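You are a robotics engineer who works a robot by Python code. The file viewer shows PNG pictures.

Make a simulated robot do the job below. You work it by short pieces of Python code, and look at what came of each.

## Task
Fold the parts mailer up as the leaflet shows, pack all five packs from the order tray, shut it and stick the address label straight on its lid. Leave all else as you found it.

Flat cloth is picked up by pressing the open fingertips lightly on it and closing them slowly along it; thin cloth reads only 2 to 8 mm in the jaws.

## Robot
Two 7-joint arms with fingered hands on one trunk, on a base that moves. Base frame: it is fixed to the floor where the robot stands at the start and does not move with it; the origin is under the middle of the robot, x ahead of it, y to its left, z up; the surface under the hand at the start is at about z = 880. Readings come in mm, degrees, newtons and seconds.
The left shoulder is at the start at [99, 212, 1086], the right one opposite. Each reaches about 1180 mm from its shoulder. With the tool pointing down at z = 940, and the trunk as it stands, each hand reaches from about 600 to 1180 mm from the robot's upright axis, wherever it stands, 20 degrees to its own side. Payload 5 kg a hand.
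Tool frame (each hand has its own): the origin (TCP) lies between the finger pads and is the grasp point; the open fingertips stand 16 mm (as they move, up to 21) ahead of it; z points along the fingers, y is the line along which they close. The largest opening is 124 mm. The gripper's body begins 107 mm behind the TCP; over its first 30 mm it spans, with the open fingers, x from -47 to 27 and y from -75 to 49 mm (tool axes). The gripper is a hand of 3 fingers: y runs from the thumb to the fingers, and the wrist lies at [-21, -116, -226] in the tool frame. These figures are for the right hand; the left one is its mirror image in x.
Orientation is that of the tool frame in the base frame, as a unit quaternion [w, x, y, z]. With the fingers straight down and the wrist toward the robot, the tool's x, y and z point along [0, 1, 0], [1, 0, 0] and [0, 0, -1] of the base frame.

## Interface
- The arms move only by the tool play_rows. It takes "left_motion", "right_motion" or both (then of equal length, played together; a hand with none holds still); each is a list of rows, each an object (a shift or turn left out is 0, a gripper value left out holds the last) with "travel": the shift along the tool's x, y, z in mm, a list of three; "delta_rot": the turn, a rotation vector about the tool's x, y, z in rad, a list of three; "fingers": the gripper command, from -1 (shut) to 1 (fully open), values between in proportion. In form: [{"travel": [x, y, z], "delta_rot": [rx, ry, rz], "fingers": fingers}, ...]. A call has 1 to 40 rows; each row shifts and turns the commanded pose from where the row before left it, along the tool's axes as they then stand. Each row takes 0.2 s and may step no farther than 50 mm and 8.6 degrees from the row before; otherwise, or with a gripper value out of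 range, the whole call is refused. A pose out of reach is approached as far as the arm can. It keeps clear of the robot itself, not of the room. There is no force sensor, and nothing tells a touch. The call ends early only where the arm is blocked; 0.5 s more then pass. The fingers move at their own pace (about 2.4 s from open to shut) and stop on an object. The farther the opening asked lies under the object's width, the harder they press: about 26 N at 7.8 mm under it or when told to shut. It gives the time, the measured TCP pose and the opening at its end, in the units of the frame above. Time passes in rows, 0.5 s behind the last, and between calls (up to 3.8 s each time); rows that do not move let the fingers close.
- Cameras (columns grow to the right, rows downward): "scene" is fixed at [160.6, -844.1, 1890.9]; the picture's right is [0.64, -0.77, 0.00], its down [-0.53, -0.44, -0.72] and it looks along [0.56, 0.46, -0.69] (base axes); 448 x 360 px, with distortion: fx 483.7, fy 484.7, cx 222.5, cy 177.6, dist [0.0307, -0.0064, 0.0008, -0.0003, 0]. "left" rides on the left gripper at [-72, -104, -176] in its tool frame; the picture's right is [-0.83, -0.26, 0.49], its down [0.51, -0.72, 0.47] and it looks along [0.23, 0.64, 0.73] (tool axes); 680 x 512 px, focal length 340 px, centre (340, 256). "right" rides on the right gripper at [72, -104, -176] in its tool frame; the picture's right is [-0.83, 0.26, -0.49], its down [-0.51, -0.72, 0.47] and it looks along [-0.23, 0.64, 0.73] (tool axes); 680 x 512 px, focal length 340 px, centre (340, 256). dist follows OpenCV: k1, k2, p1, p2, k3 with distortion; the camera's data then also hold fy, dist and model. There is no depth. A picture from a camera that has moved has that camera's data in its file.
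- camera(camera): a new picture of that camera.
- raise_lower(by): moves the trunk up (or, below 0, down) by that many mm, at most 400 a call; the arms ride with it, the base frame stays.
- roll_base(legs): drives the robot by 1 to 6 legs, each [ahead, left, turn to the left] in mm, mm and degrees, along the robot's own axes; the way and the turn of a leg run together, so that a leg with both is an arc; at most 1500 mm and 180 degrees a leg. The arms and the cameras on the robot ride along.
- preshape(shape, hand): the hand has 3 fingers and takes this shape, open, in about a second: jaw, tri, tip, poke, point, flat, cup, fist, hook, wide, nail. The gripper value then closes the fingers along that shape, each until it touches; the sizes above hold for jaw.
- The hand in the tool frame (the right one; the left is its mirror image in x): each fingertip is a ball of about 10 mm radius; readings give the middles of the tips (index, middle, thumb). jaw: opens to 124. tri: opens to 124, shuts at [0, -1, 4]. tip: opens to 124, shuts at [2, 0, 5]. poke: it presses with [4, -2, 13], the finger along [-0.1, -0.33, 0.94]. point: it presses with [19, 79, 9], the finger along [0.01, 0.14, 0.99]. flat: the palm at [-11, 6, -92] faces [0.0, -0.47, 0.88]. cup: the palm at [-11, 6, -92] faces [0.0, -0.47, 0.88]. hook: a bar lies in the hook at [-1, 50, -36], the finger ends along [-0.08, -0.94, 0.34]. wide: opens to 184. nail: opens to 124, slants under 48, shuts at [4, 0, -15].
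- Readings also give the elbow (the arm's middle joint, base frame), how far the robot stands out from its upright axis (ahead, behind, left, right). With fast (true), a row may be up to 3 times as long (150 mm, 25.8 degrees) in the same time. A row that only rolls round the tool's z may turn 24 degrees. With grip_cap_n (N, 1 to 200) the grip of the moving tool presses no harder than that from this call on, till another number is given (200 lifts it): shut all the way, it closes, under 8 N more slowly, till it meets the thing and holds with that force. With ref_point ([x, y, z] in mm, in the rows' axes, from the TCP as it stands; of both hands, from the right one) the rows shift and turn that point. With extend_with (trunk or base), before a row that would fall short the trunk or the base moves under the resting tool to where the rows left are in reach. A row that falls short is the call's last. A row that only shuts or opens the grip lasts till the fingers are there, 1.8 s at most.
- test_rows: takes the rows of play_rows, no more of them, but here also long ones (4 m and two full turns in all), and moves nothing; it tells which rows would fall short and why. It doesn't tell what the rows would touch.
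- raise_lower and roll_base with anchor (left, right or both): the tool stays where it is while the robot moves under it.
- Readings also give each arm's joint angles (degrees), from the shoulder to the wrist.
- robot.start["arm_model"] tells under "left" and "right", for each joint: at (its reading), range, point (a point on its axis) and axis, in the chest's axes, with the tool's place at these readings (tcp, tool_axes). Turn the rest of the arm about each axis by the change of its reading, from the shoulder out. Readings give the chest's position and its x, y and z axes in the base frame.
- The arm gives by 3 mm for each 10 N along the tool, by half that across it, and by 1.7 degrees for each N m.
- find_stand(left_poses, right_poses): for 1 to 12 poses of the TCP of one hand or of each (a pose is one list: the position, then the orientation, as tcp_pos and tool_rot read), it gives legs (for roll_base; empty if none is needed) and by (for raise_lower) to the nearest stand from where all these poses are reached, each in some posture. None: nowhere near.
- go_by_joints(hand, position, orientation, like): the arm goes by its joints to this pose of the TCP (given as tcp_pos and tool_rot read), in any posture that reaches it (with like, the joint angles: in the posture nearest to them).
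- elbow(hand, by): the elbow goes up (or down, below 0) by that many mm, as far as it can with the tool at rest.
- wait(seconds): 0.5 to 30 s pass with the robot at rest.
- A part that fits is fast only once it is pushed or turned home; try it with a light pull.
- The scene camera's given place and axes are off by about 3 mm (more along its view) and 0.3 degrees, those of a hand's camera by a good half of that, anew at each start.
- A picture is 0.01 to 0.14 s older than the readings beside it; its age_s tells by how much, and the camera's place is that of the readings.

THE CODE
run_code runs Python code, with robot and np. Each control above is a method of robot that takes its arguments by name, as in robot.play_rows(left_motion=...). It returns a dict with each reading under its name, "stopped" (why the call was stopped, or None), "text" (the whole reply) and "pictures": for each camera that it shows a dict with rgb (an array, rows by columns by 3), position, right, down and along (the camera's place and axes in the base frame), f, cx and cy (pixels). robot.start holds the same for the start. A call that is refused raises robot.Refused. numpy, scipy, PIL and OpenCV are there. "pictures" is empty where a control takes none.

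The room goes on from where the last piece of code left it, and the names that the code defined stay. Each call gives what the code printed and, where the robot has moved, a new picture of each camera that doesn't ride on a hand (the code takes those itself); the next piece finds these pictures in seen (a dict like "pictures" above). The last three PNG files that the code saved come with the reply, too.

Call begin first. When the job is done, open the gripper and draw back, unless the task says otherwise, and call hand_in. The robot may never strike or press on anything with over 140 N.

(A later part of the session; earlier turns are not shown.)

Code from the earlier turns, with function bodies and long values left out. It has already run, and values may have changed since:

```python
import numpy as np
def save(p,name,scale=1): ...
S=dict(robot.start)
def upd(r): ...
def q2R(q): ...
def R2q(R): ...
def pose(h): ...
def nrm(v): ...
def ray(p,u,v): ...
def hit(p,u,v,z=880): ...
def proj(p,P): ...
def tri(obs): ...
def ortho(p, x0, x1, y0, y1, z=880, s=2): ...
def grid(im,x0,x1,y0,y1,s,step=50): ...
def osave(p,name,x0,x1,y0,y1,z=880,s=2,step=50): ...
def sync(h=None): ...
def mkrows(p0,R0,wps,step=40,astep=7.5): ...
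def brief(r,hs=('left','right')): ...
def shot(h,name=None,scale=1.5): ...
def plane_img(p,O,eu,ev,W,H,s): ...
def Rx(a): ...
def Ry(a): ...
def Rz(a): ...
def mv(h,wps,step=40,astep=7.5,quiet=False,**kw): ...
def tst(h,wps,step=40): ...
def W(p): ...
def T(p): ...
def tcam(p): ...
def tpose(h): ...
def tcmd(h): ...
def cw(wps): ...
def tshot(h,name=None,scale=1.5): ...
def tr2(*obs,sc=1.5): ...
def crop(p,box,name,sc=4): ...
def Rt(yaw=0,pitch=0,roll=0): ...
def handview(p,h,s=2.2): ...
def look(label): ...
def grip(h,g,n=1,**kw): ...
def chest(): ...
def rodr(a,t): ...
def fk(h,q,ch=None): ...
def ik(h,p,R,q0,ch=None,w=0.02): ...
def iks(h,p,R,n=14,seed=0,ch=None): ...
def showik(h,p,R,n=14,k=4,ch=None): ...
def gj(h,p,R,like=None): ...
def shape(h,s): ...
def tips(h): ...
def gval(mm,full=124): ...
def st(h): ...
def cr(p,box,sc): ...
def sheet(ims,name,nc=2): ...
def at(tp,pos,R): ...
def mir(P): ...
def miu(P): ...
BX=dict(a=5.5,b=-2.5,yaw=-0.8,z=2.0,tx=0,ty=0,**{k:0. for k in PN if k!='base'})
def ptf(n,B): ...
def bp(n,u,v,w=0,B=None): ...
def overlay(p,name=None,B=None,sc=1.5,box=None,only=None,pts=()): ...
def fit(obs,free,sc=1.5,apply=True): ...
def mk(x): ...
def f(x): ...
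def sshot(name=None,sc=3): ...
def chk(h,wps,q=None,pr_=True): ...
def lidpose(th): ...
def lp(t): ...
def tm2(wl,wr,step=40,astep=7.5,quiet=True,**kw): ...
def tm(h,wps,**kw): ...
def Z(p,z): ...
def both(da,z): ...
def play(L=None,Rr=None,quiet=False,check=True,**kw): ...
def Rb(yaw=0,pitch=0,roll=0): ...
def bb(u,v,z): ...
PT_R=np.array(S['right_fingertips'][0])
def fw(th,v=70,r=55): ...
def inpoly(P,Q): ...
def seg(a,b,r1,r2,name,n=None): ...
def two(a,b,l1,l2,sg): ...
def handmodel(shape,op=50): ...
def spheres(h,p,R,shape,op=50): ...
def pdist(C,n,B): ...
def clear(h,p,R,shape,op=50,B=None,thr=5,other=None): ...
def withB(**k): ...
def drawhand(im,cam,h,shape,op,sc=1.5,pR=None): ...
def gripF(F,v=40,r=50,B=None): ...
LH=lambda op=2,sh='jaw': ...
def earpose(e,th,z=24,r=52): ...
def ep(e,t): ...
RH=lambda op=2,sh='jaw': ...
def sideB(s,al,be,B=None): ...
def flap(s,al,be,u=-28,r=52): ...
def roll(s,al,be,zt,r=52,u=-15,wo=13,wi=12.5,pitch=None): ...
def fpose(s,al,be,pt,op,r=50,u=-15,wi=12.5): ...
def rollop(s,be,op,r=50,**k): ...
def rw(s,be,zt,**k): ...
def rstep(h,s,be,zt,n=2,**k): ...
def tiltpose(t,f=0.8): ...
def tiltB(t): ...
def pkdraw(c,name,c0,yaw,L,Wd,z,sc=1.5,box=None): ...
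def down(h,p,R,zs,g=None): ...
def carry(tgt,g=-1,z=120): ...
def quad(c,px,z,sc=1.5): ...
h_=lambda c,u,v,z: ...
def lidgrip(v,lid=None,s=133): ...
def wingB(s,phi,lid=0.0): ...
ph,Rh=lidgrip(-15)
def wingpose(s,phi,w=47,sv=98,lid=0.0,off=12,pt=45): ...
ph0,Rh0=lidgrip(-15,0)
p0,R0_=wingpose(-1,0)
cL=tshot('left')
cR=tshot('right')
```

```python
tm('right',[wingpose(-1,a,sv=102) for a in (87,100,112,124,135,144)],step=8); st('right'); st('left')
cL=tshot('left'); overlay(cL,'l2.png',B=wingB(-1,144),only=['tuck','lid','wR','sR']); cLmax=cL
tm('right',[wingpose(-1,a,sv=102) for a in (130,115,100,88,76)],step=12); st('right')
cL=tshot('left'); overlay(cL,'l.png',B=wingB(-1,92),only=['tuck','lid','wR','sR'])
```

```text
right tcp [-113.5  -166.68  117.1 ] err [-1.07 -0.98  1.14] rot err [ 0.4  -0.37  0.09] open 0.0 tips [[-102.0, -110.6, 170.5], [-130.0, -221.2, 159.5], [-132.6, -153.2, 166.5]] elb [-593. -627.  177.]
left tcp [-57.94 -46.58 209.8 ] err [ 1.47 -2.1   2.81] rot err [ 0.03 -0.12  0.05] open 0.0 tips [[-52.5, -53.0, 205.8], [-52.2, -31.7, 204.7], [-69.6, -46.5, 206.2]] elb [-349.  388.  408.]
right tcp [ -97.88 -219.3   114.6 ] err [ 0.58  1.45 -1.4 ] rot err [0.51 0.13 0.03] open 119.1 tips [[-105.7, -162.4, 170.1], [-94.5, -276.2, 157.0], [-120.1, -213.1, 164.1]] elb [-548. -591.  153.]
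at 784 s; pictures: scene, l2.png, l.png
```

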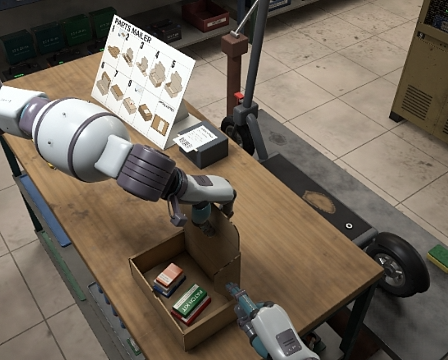

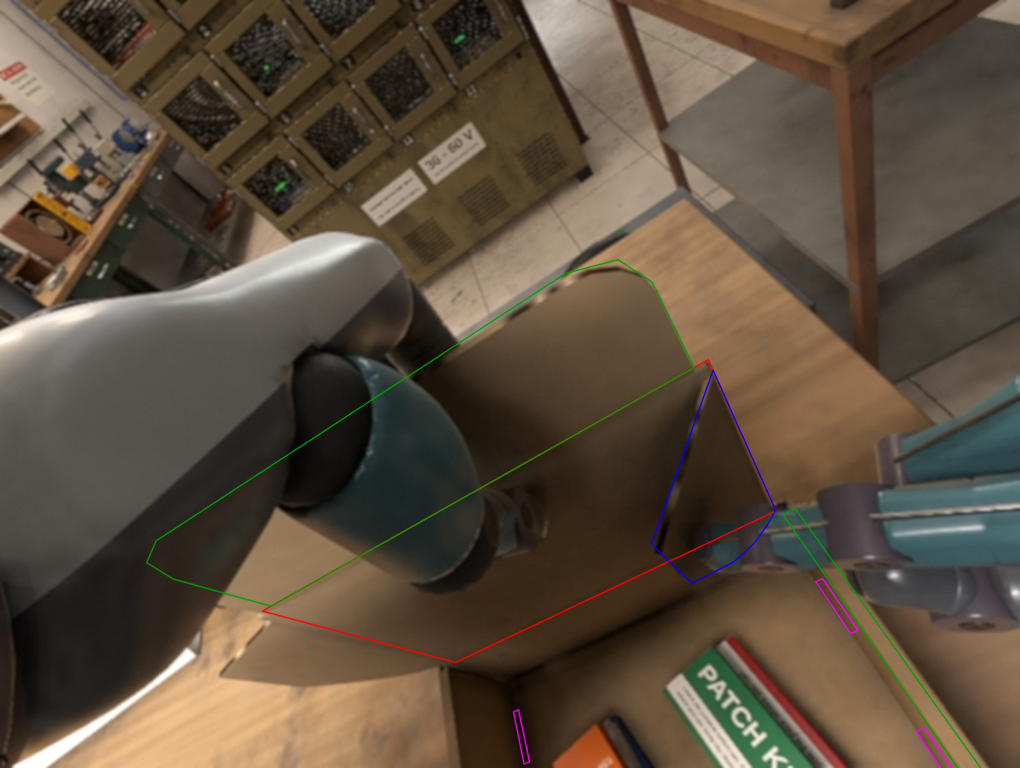

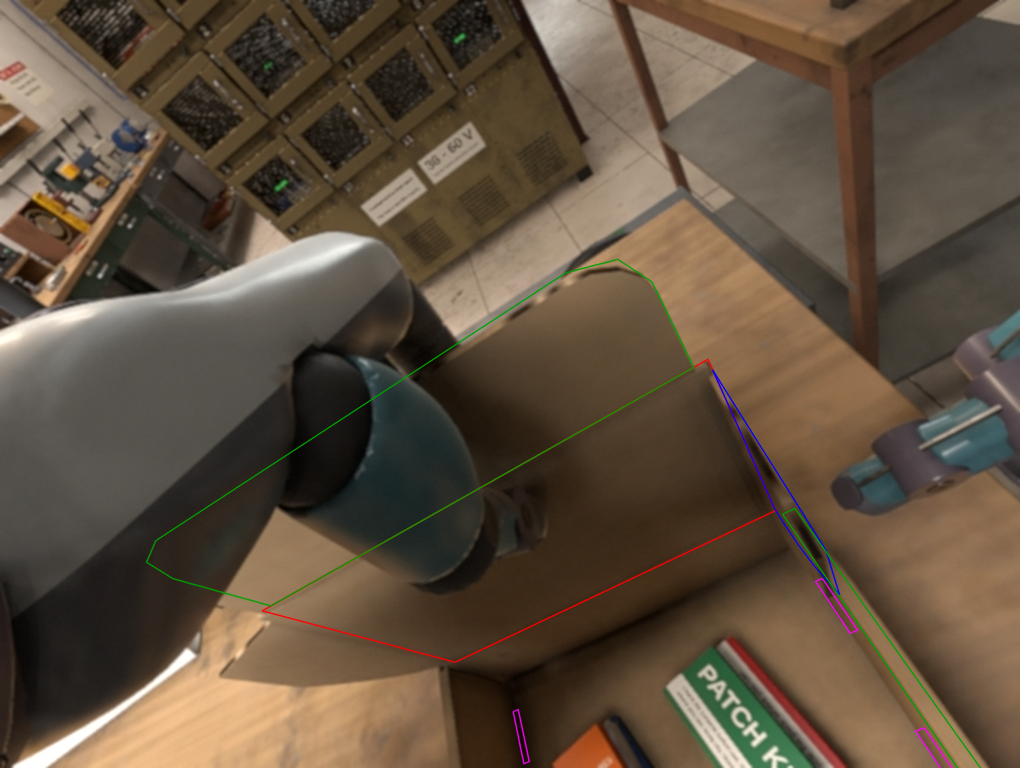

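```python
BX['wR']=95
p,R=tcmd('right')
tm('right',[(p+[-30,-70,30],R),(np.array([-220,-320,200.]),Rt(30,15))]); shape('right','jaw'); grip('right',gval(44),1)
grip('left',gval(44),4)
tm('left',[(ph+[0,0,50],Rh,None),(ph+[-6,0,118],Rh,None),(np.array([-200,180,330.]),Rt(-20,10),None)],step=30)
pL0,RL0=wingpose(1,0,sv=102)
tm('left',[(np.array([-215,290,170.]),RL0,None)]); shape('left','point'); st('left')
cR=tshot('right'); overlay(cR,'r.png',only=['tuck','lid','wR','wL','F'])
cL=tshot('left'); overlay(cL,'l.png',only=['tuck','lid','wR','wL','F'])
print(tst('left',cw([(pL0+[20,70,20],RL0),(pL0+[14,0,0],RL0)]+[wingpose(1,a) for a in (0,30,60,90,120,146)]))['text'][:100])
```

```text
left tcp [-213.28  288.88  169.8 ] err [ 1.72 -1.12 -0.2 ] rot err [-0.12 -0.15  0.1 ] open 0.0 tips [[-241.5, 237.2, 228.3], [-192.9, 339.0, 207.7], [-237.7, 289.3, 222.1]] elb [-585.  618.  256.]
every row is in reach
left fingertips at the last pose, as now bent (base frame): [[666.0, -302.0, 1052.0], [668.0, -189.0, 1031.0], [647.0, -253.0, 1046.0]]
every row is in reach
left fingertips at the last pose, as now bent (base frame): [[666.0, -302.0, 1
at 801 s; pictures: scene, r.png, l.png
```

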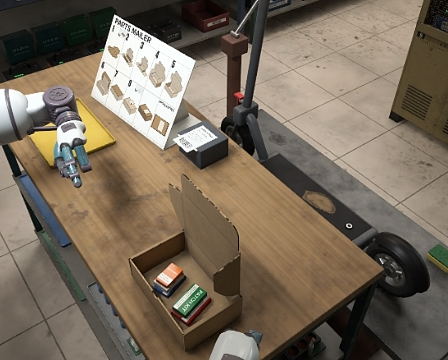

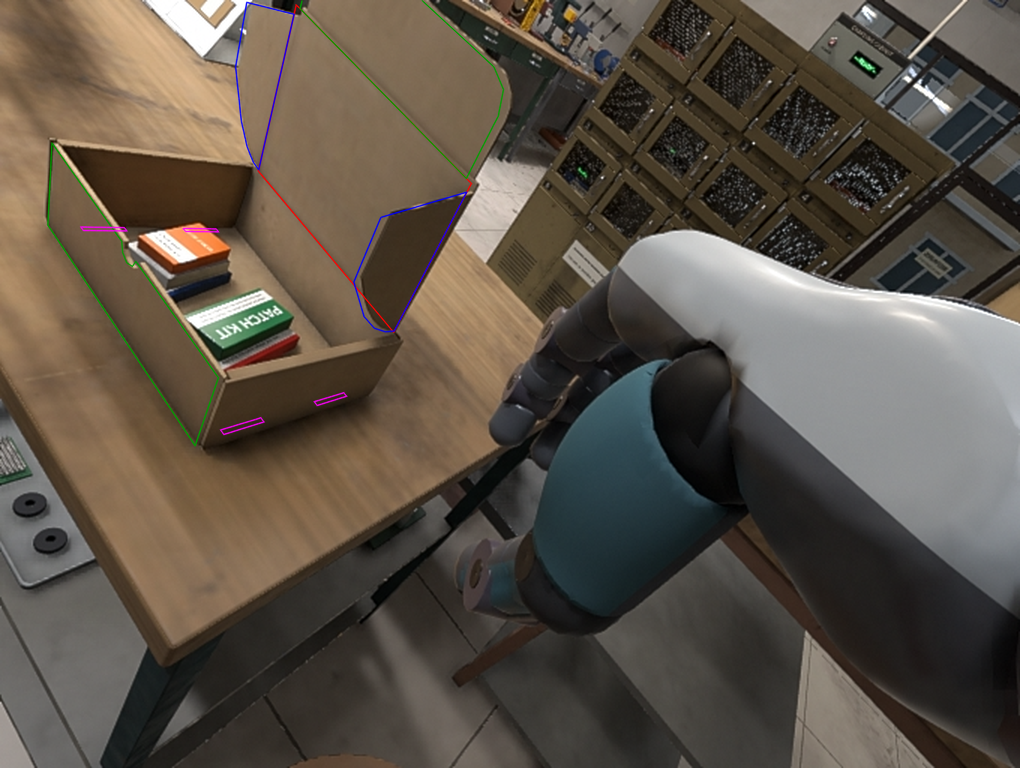

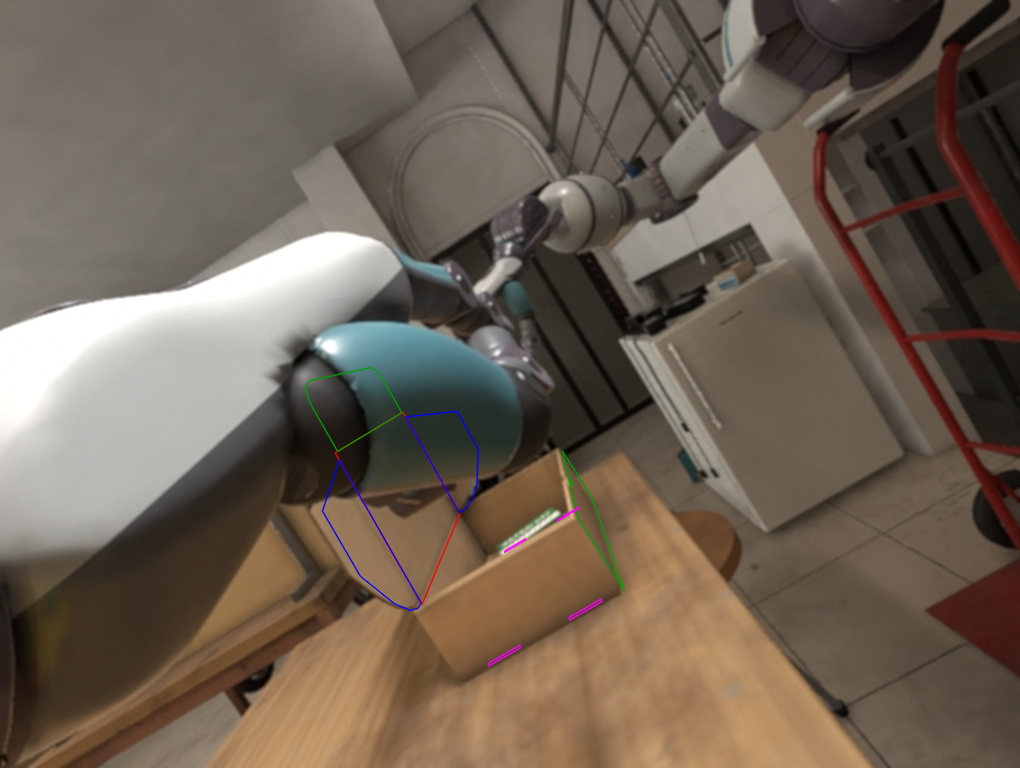

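```python
BX['lid']=2.5
ph,Rh=lidgrip(15); ph0,_=lidgrip(15,0)
tm('right',[(np.array([-200,-200,340.]),Rt(5,5),gval(44)),(ph+[-6,0,118],Rh,gval(44))]); st('right')
tm('right',[(ph+[-2,0,50],Rh,None),(ph+[0,0,1],Rh,None)],step=20); st('right')
grip('right',-1,3,grip_cap_n=26); st('right')
tm('right',[(ph0+[0,0,-2],Rh,-1,2),(ph0+[0,0,-4.5],Rh,-1,2)],step=5); st('right')
tm('left',[(pL0+[20,70,20],RL0),(pL0+[14,0,0],RL0)],step=30); st('left'); print(np.round(S['left_joint angles']))
cR=tshot('right'); overlay(cR,'r.png',B=wingB(1,0),only=['tuck','lid','wL','sL'])
cL=tshot('left'); overlay(cL,'l.png',B=wingB(1,0),only=['tuck','lid','wL','F'])
```

```text
right tcp [-70.25 -14.04 327.4 ] err [ 0.34  0.3  -2.01] rot err [0.23 0.31 0.14] open 45.1 tips [[-38.2, -6.7, 323.1], [-38.0, -31.5, 323.2], [-103.1, -12.8, 322.2]] elb [-349. -408.  366.]
right tcp [-64.77 -14.18 210.7 ] err [-0.18  0.16 -1.71] rot err [0.23 0.31 0.14] open 45.1 tips [[-32.7, -6.8, 206.4], [-32.5, -31.6, 206.5], [-97.6, -12.9, 205.5]] elb [-356. -419.  304.]
right tcp [-63.72 -13.42 210.6 ] err [ 0.87  0.92 -1.81] rot err [0.14 0.38 0.23] open 0.0 tips [[-56.5, -7.8, 206.4], [-57.1, -28.8, 205.9], [-73.4, -14.3, 208.0]] elb [-356. -422.  300.]
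right tcp [-59.46 -14.06 210.8 ] err [-0.82  0.44  3.81] rot err [0.16 0.22 0.39] open 0.0 tips [[-52.2, -8.4, 206.6], [-52.8, -29.4, 206.1], [-69.1, -15.0, 208.2]] elb [-355. -418.  300.]
left tcp [ -1.39 178.88 115.9 ] err [ 0.45 -1.42  0.3 ] rot err [-0.22 -0.09 -0.04] open 119.0 tips [[-29.3, 127.5, 171.4], [21.4, 231.3, 157.7], [-24.4, 179.0, 164.7]] elb [-378.  402.  209.]
[ 94.  30. -50.  39. 138. -97. -90.]
at 814 s; pictures: scene, r.png, l.png
```

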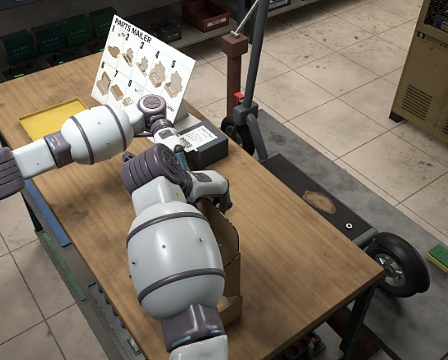

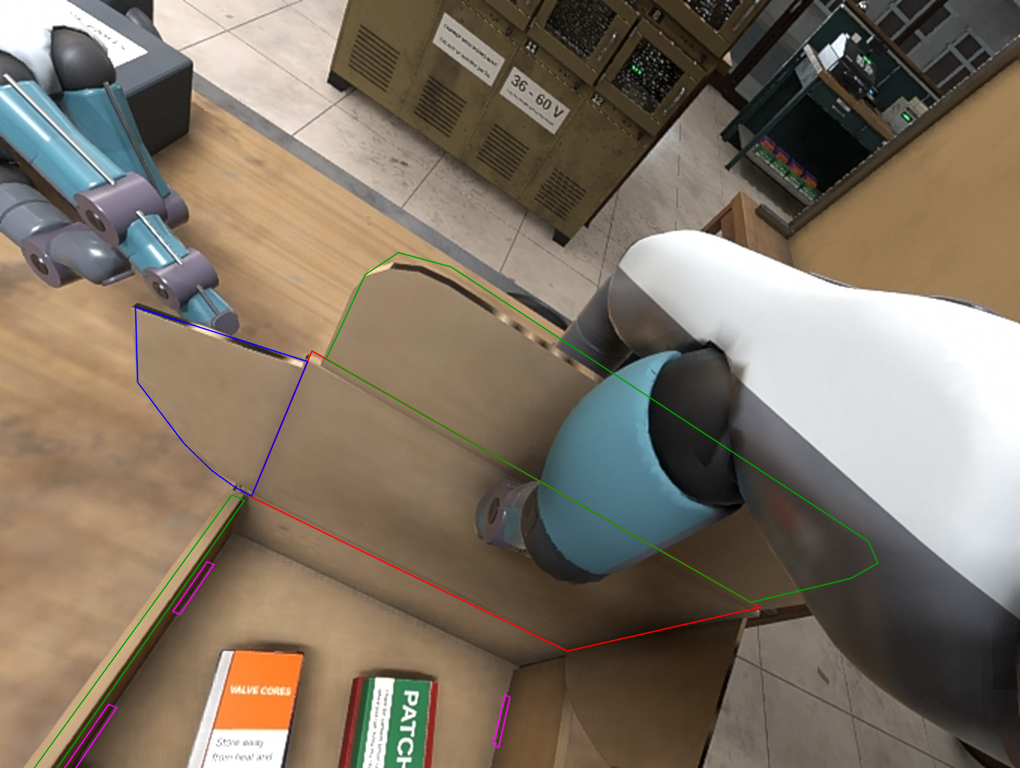

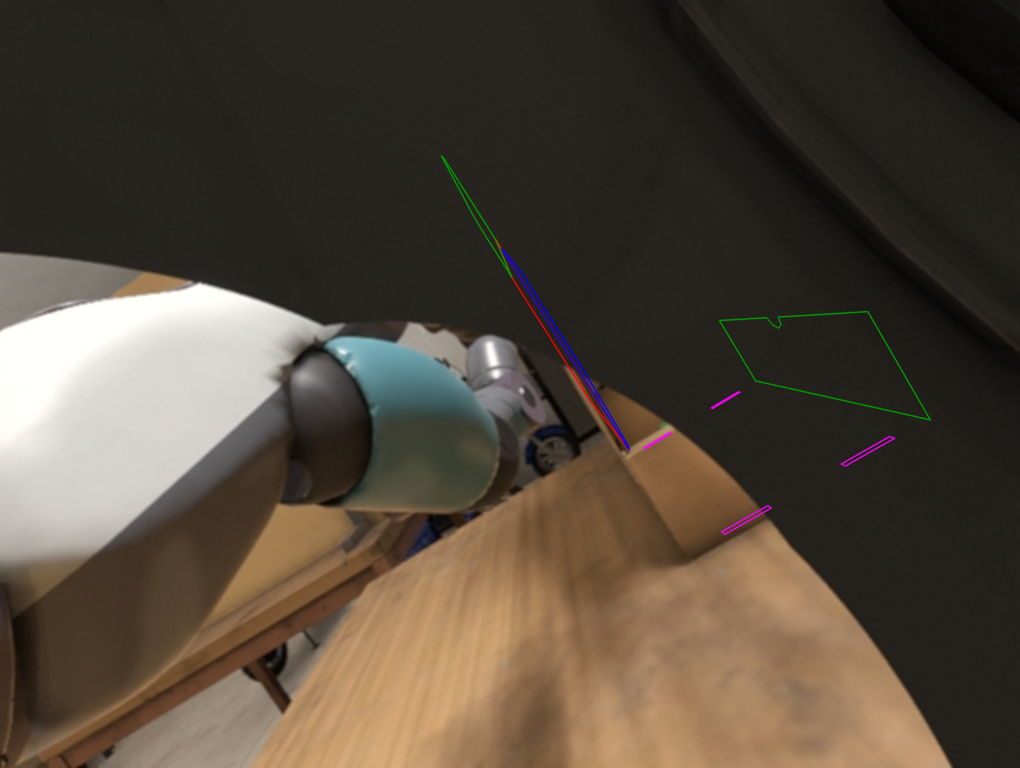

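```python
tm('left',[wingpose(1,a,sv=102) for a in (0,12,25,38,50,62,75)],step=8); st('left'); st('right')
tm('left',[wingpose(1,a,sv=102) for a in (87,100,112,124,135,144)],step=8); st('left'); st('right')
cR=tshot('right'); overlay(cR,'r2.png',B=wingB(1,144),only=['tuck','lid','wL','sL'])
tm('left',[wingpose(1,a,sv=102) for a in (130,115,100,88,76)],step=12); st('left')
cR=tshot('right'); overlay(cR,'r.png',B=wingB(1,92),only=['tuck','lid','wL','sL'])
```

```text
left tcp [-87.17 164.87 115.9 ] err [ 0.7   0.65 -0.1 ] rot err [-0.36  0.15  0.18] open 119.0 tips [[-99.0, 108.4, 170.9], [-81.1, 221.8, 157.5], [-108.9, 158.2, 164.8]] elb [-521.  537.  155.]
right tcp [-59.78 -14.03 210.7 ] err [-1.13  0.46  3.71] rot err [0.25 0.15 0.39] open 0.0 tips [[-52.0, -8.7, 208.2], [-53.1, -29.3, 206.0], [-69.4, -14.9, 208.1]] elb [-357. -419.  306.]
left tcp [-105.62  110.77  117.7 ] err [-0.24  1.49  1.74] rot err [-0.54 -0.19  0.11] open 119.0 tips [[-97.2, 55.2, 172.4], [-119.8, 166.4, 159.1], [-123.9, 97.1, 166.6]] elb [-571.  579.  169.]
right tcp [-58.48 -15.16 210.3 ] err [ 0.16 -0.67  3.31] rot err [0.09 0.13 0.23] open 0.0 tips [[-51.4, -9.4, 206.4], [-51.8, -30.5, 205.6], [-68.1, -16.0, 207.7]] elb [-357. -421.  304.]
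left tcp [-88.73 162.34 116.3 ] err [-0.13 -1.2   0.3 ] rot err [-0.25  0.11  0.04] open 0.0 tips [[-100.0, 105.7, 171.2], [-82.8, 219.2, 158.0], [-110.5, 155.5, 165.2]] elb [-520.  542.  155.]
at 821 s; pictures: scene, r2.png, r.png
```

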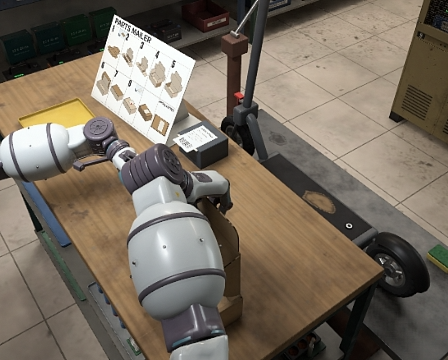

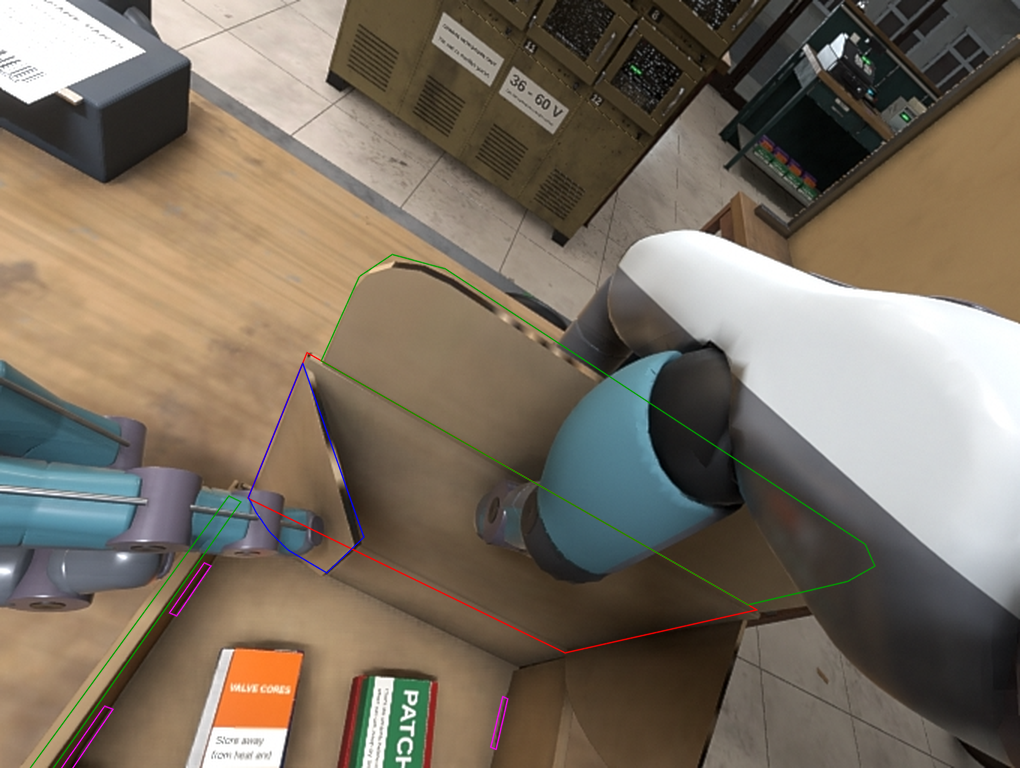

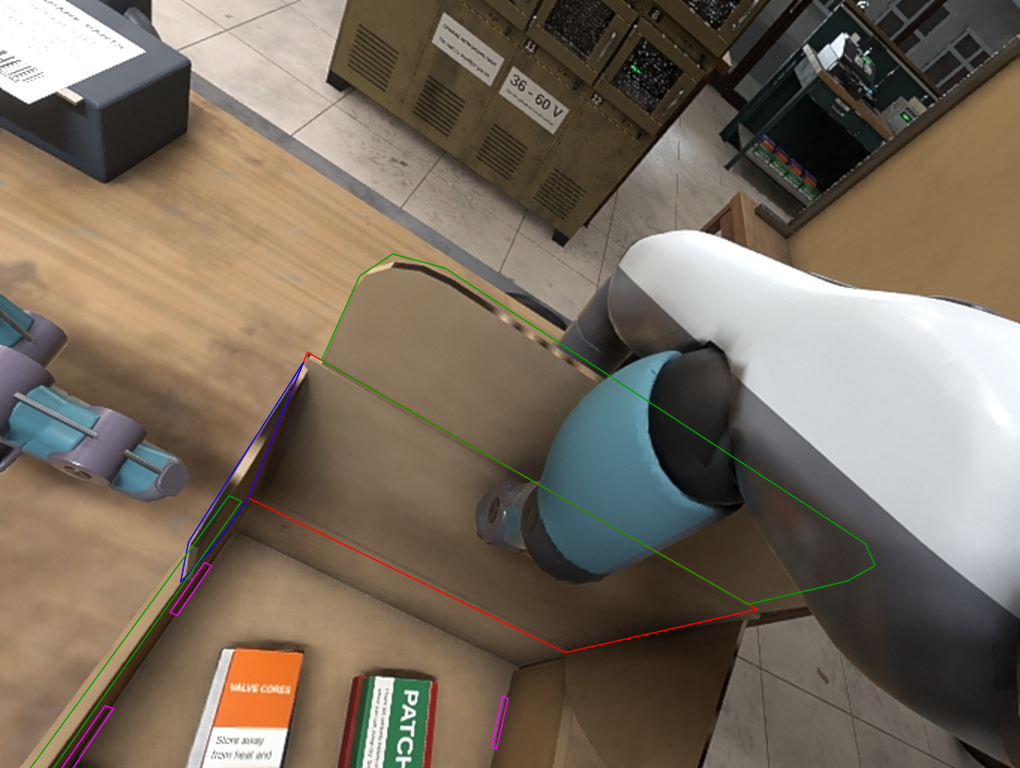

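```python
BX['wL']=93; BX['wR']=94
def tuckB(th,lid): B=dict(BX); B['tuck']=th; B['lid']=lid; return B
def tuckgrip(th,lid,lag=0,r=48,v=-20,push=0):
    B=tuckB(th,lid); P=bp('tuck',300+r,v,0,B); H=bp('lid',150.5,v,0,B); d=(H-P)/np.linalg.norm(H-P)
    R=Rb(0,th+lid+B['B']-90-lag); return at([0,0,3.5],P+d*push,R),R
pp,Rpin=bb(-40,116,58),Rb(-90)
print(clear('left',pp,Rpin,'jaw',36,thr=8),'|',clear('left',pp,Rpin,'jaw',10,thr=8))
SEQ=[(0,2,0,0),(10,4,-6,1.5),(22,4,-6,3),(35,3,-3,3),(50,1,0,3),(65,-1,3,2.5),(80,-4,6,2),(95,-6,8,2),(108,-8,10,2)]
for th,lid,lag,pu in SEQ:
    p,R=tuckgrip(th,lid,lag,push=pu); print(th,np.round(p),clear('right',p,R,'jaw',2,B=tuckB(th,lid),thr=6,other=('left',pp,Rpin,'jaw',10)))
print(tst('right',cw([tuckgrip(th,lid,lag,push=pu) for th,lid,lag,pu in SEQ]))['text'][:200])
print(np.round(S['right_joint angles']))
```

```text
| iT-eFL:6 mT-eFL:6 t3-eFL:5 tT-eFL:2 iT-oL:8 mT-oL:8 t3-oL:3 tT-oL:0 i3-iL:3 iT-iL:-2 m3-iL:3 mT-iL:-2
0 [-66. -49. 276.] i3-tuck:4 iT-tuck:-2 m3-tuck:4 mT-tuck:-2 t3-tuck:5 tT-tuck:2
10 [-82. -49. 273.] i3-tuck:3 iT-tuck:-2 m3-tuck:3 mT-tuck:-2 t3-tuck:6 tT-tuck:2
22 [-92. -49. 268.] i3-tuck:2 iT-tuck:-3 m3-tuck:2 mT-tuck:-3 tT-tuck:3
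35 [-98. -48. 262.] i3-tuck:2 iT-tuck:-3 m3-tuck:2 mT-tuck:-3 tT-tuck:3
50 [-101.  -48.  254.] i3-tuck:2 iT-tuck:-4 m3-tuck:2 mT-tuck:-4 tT-tuck:4
65 [-102.  -48.  245.] i3-tuck:2 iT-tuck:-4 m3-tuck:2 mT-tuck:-4 tT-tuck:4
80 [-98. -48. 235.] i3-tuck:3 iT-tuck:-4 m3-tuck:3 mT-tuck:-4 t3-tuck:6 tT-tuck:4
95 [-95. -49. 223.] i3-tuck:3 iT-tuck:-4 m3-tuck:3 mT-tuck:-4 t3-tuck:5 tT-tuck:4
108 [-89. -49. 213.] i3-tuck:3 iT-tuck:-4 m3-tuck:3 mT-tuck:-4 t3-tuck:5 tT-tuck:4
every row is in reach
right fingertips at the last pose, as now bent (base frame): [[652.0, -392.0, 1100.0], [648.0, -413.0, 1100.0], [650.0, -398.0, 1083.0]]
every row is in reach
right fingertips at the last pose, as now bent (base frame): [[652.0, -392.0, 1100.0], [648.0, -413.0, 1100.0], [650.0, -398.0, 1083.0]]
[109.  27. -70. 100.  49. -92.  65.]
at 821 s; pictures: scene
```

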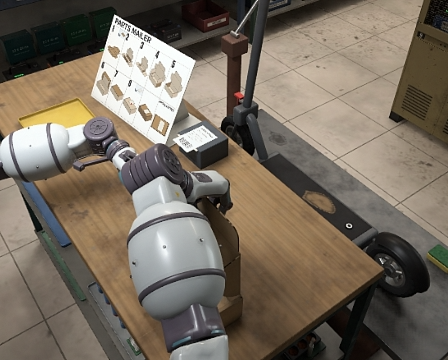

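```python
p,R=tcmd('left')
tm('left',[(p+[-30,70,30],R),(np.array([-190,250,170.]),Rt(-80,15))]); shape('left','jaw'); grip('left',gval(38),1)
grip('right',gval(40),4)
pt0,Rt0=tuckgrip(0,2)
tm('right',[(pt0,Rt0,None)],step=20); st('right')
tm('left',[(Z(pp,125),Rpin,gval(38)),(pp,Rpin,None)],step=25); st('left')
grip('left',-1,3,grip_cap_n=26); st('left')
tm('left',[(pp+[0,0,-4],Rpin,-1,2)],step=5); st('left')
cR=tshot('right'); overlay(cR,'r.png',B=tuckB(0,2),only=['tuck','lid','wL','sL'])
cL=tshot('left'); overlay(cL,'l.png',B=tuckB(0,2),only=['tuck','lid','wR','sR','F'])
```

```text
right tcp [-65.39 -48.96 275.4 ] err [ 0.69  0.36 -0.52] rot err [ 0.3  -0.1   0.07] open 40.1 tips [[-35.2, -41.4, 271.1], [-36.2, -66.2, 271.0], [-97.0, -48.2, 271.4]] elb [-363. -439.  335.]
left tcp [-171.96   88.     58.4 ] err [ 2.58 -1.51  0.4 ] rot err [ 0.01 -0.11  0.06] open 37.8 tips [[-180.7, 60.3, 53.4], [-157.8, 59.8, 52.8], [-171.2, 117.8, 54.0]] elb [-454.  514.  223.]
left tcp [-171.91   87.81   58.4 ] err [ 2.63 -1.71  0.4 ] rot err [-0.13  0.1   0.06] open 1.2 tips [[-175.4, 81.4, 53.7], [-156.4, 79.9, 54.3], [-169.7, 102.9, 55.6]] elb [-454.  514.  223.]
left tcp [-171.74   87.95   58.2 ] err [ 2.8  -1.56  4.2 ] rot err [-0.23 -0.02  0.06] open 1.4 tips [[-175.2, 81.5, 53.5], [-156.2, 80.1, 54.1], [-169.6, 103.0, 55.3]] elb [-461.  514.  223.]
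at 836 s; pictures: scene, r.png, l.png
```

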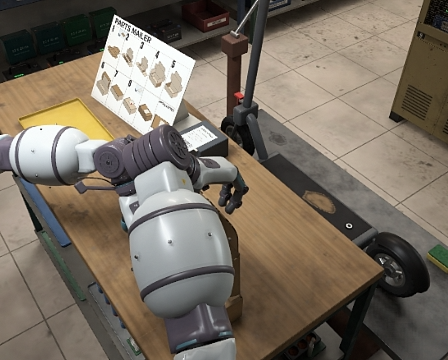

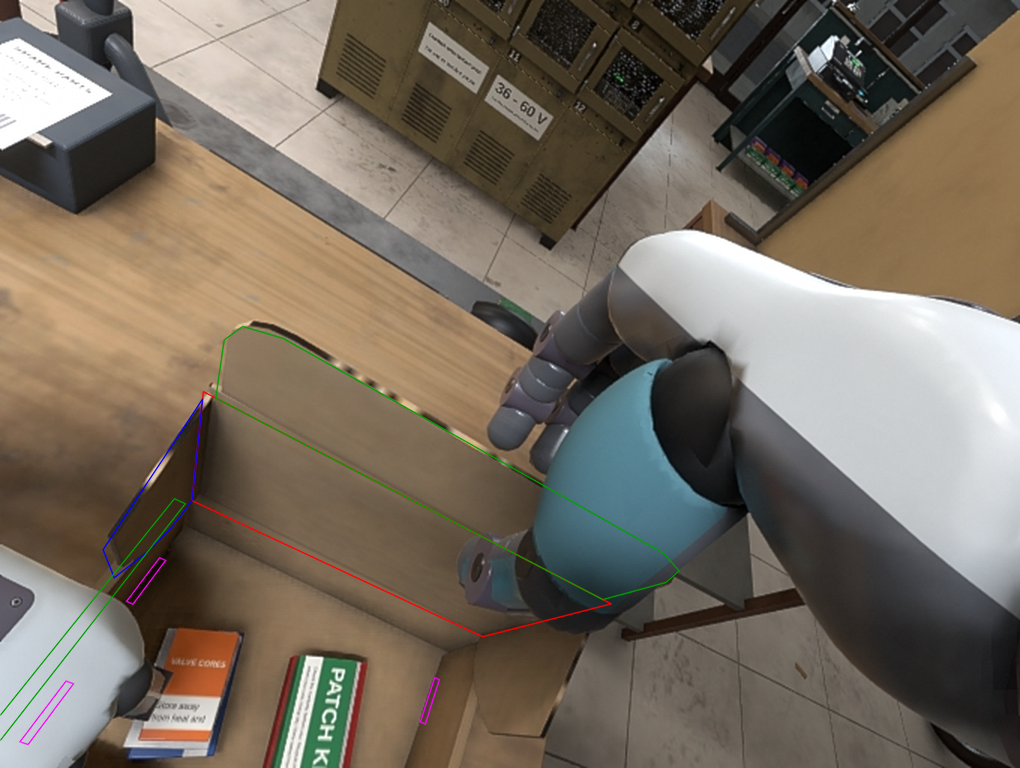

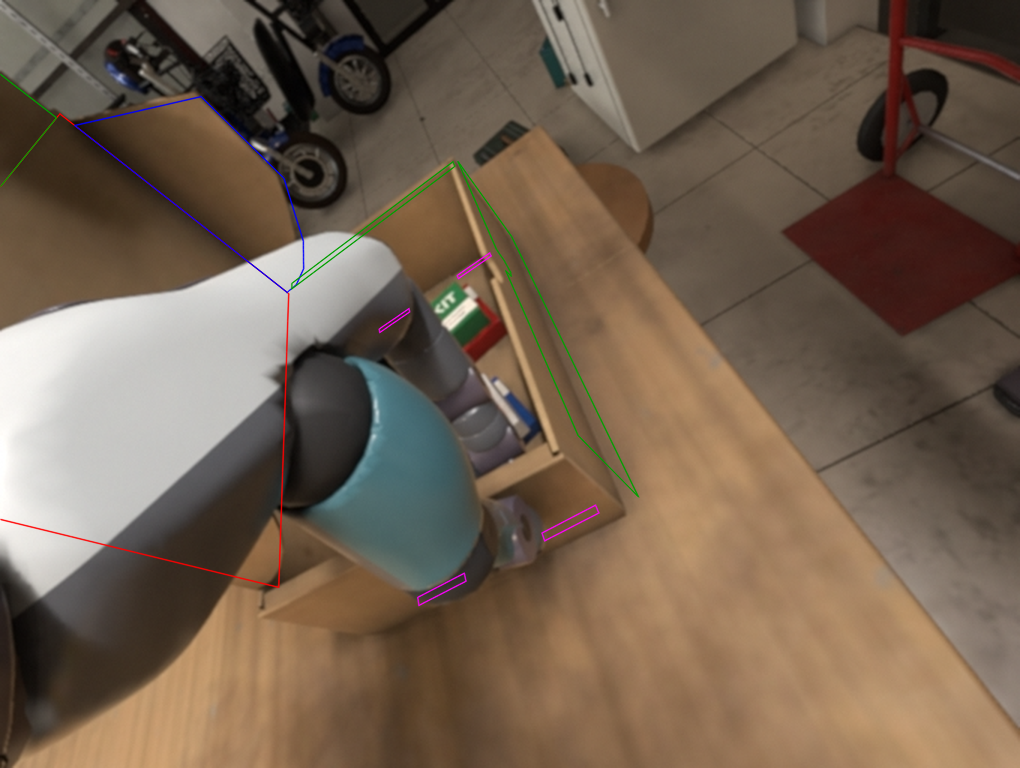

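```python
BX['lid']=2
fit([(cL,'oL',-78,193,558,454),(cL,'oL',-78,119,622,513),(cL,'oL',78,193,260,613),(cL,'F',-150,-117,453,163),(cR,'lid',300,110,211,385),(cR,'wL',269,173,110,541),(cL,'wR',269,-173,198,93)],['a','b','yaw','lid','wL'])
pt0,Rt0=tuckgrip(0,BX['lid'])
tm('right',[(pt0,Rt0,None)],step=10); grip('right',-1,3,grip_cap_n=20); st('right')
tm('right',[(*tuckgrip(th,lid,lag,push=pu),-1) for th,lid,lag,pu in SEQ[1:4]],step=6,astep=5); st('right'); st('left')
cR=tshot('right'); overlay(cR,'r.png',B=tuckB(35,3),only=['tuck','lid','wL','sL'])
cL=tshot('left'); overlay(cL,'l.png',B=tuckB(35,3),only=['tuck','lid','wR','sR','F'])
```

```text
{'a': -130.8, 'b': -27.5, 'yaw': -2.8, 'lid': 3.9, 'wL': 92.2} res [[2.0, -0.0], [3.0, -1.0], [1.0, -1.0], [0.0, 3.0], [2.0, 1.0], [1.0, -4.0], [6.0, 7.0]]
right tcp [-65.41 -51.94 273.9 ] err [ 1.21 -1.26 -1.72] rot err [-0.02  0.24  0.21] open 0.0 tips [[-59.7, -45.7, 270.2], [-60.4, -69.2, 269.2], [-78.1, -51.4, 269.4]] elb [-365. -443.  334.]
right tcp [-95.2  -48.91 270.1 ] err [-3.21  0.51  8.  ] rot err [0.17 0.08 0.44] open 0.0 tips [[-87.5, -42.0, 270.1], [-88.4, -65.2, 269.9], [-101.8, -48.2, 261.3]] elb [-399. -491.  289.]
left tcp [-171.93   88.32   57.4 ] err [ 2.61 -1.2   3.4 ] rot err [-0.31 -0.38  0.29] open 1.0 tips [[-185.3, 82.3, 51.1], [-156.4, 80.5, 53.4], [-172.1, 105.0, 54.6]] elb [-455.  517.  220.]
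at 842 s; pictures: scene, r.png, l.png
```

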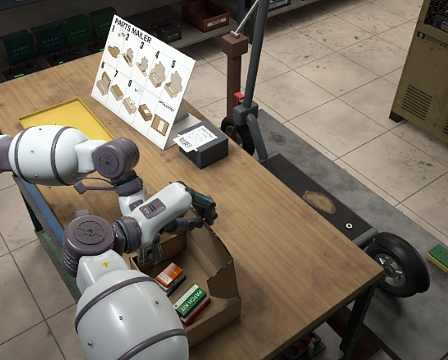

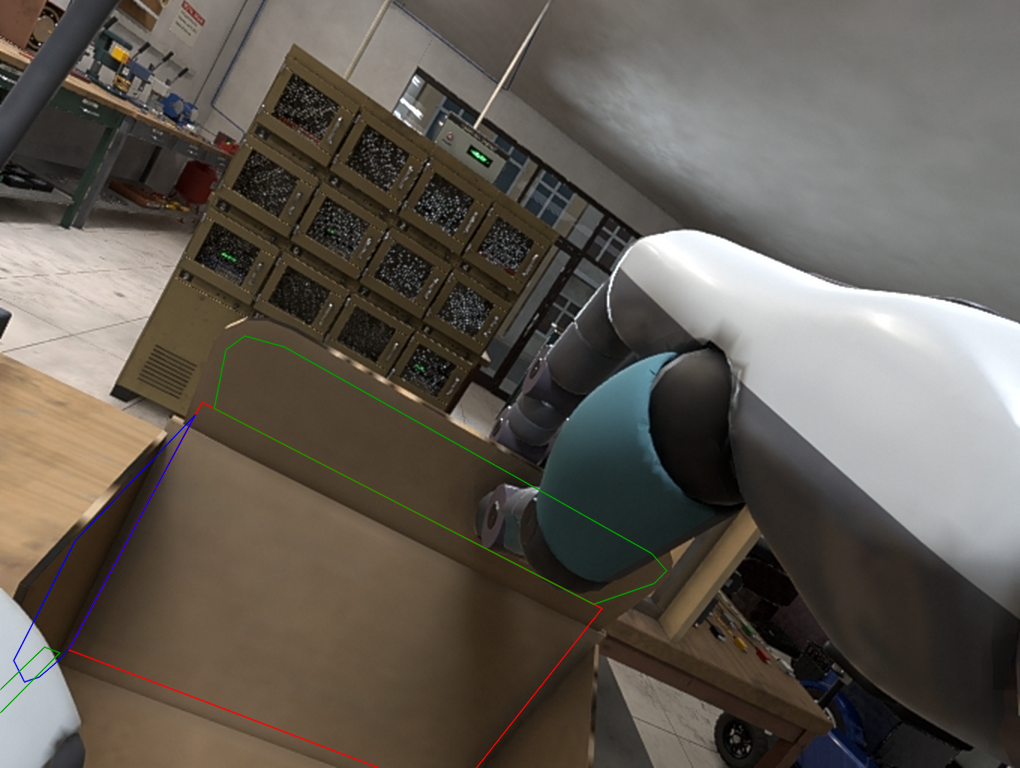

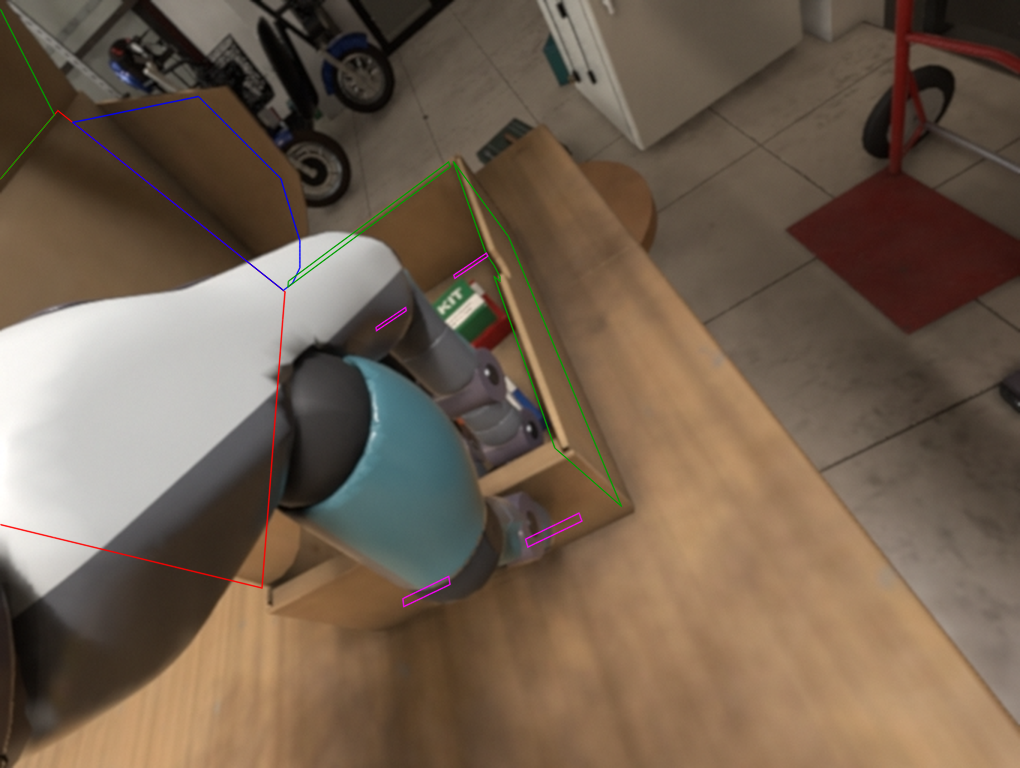

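```python
BX['tuck']=15; BX['lid']=9
fit([(cL,'oL',-78,193,568,452),(cL,'oL',-78,119,633,509),(cL,'oL',78,193,268,611),(cL,'F',-150,-117,458,158),(cR,'lid',300,110,171,419),(cR,'lid',300,-110,605,635),(cR,'wL',269,173,22,586),(cL,'wR',269,-173,224,87),(cR,'tuck',366,85,252,319),(cR,'tuck',346,104.5,214,341)],['a','b','yaw','lid','tuck'])
overlay(cR,'r.png',only=['tuck','lid','wL','sL'])
cS=sshot(); overlay(cS,'s.png',sc=6,box=(130,160,280,345),only=['tuck','lid','wR','sR'])
print(bp('tuck',348,-20,0))
```

```text
{'a': -135.1, 'b': -23.6, 'yaw': -2.8, 'lid': 8.5, 'tuck': 19.1} res [[3.0, 0.0], [3.0, 2.0], [-3.0, 1.0], [1.0, 2.0], [-2.0, -6.0], [0.0, -3.0], [-6.0, -5.0], [5.0, 5.0], [21.0, 14.0], [-9.0, 1.0]]
[-101.49  -45.29  265.73]
at 842 s; pictures: r.png, s.png
```

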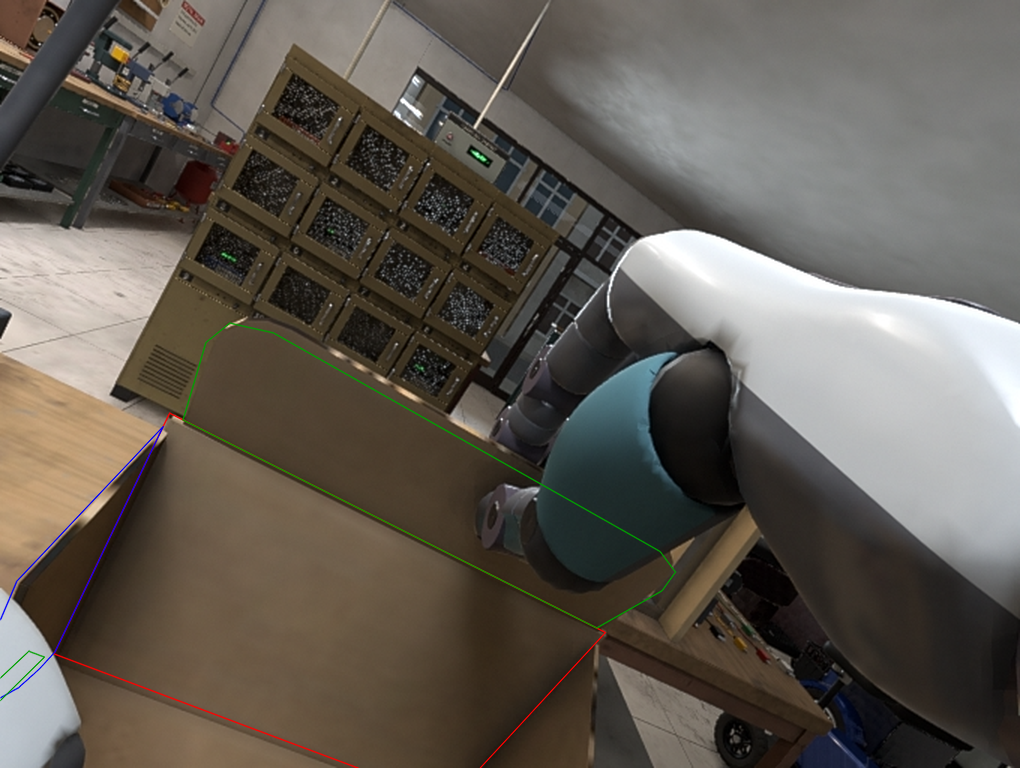

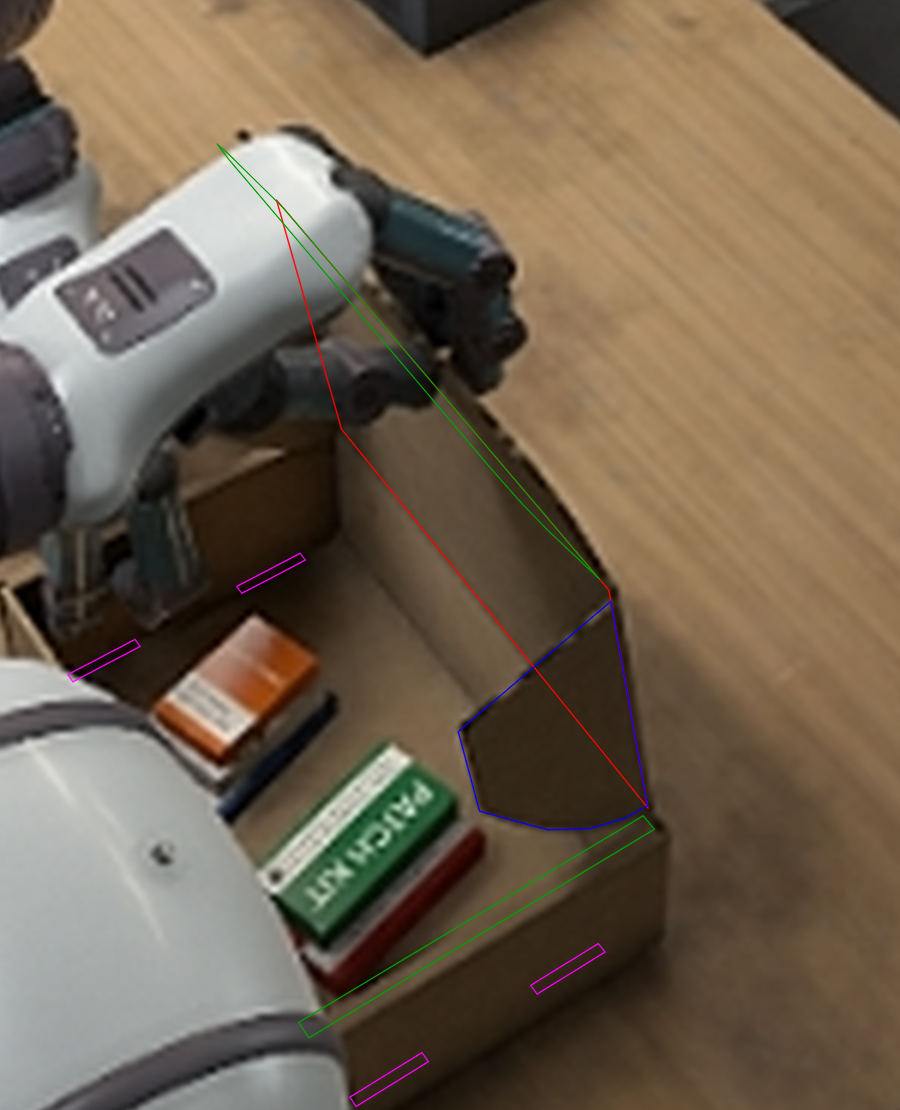

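```python
for th,lid,lag in ((42,2,2),(52,0,2),(62,-1,3)):
    tm('right',[(*tuckgrip(th,lid,lag,v=-24),-1)],step=5,astep=4); st('right')
st('left')
cR=tshot('right'); overlay(cR,'r.png',B=tuckB(62,-1),only=['tuck','lid','wL','sL'])
cL=tshot('left'); overlay(cL,'l.png',B=tuckB(62,-1),only=['tuck','lid','wR','sR','F'])
```

```text
right tcp [-100.94  -49.86  268.9 ] err [-2.6  -0.41  7.07] rot err [0.1  0.04 0.5 ] open 0.0 tips [[-93.3, -43.0, 269.0], [-94.1, -66.1, 268.8], [-107.3, -49.2, 260.0]] elb [-400. -494.  285.]
right tcp [-103.27  -48.66  266.7 ] err [-5.3   0.8  10.11] rot err [ 0.28 -0.37  0.46] open 0.0 tips [[-94.9, -42.3, 269.3], [-95.2, -66.1, 267.9], [-107.7, -48.5, 257.5]] elb [-405. -496.  273.]
right tcp [-103.61  -49.87  256.5 ] err [-3.75 -0.5   6.6 ] rot err [ 0.01 -0.19  0.43] open 0.0 tips [[-95.7, -43.5, 260.2], [-95.8, -67.3, 259.0], [-106.8, -49.8, 246.8]] elb [-408. -500.  260.]
left tcp [-173.     87.65   57.9 ] err [ 1.54 -1.86  3.9 ] rot err [-0.22 -0.14  0.29] open 1.0 tips [[-182.9, 81.0, 51.9], [-157.5, 79.8, 53.9], [-174.4, 103.2, 55.2]] elb [-458.  516.  224.]
at 844 s; pictures: scene, r.png, l.png
```

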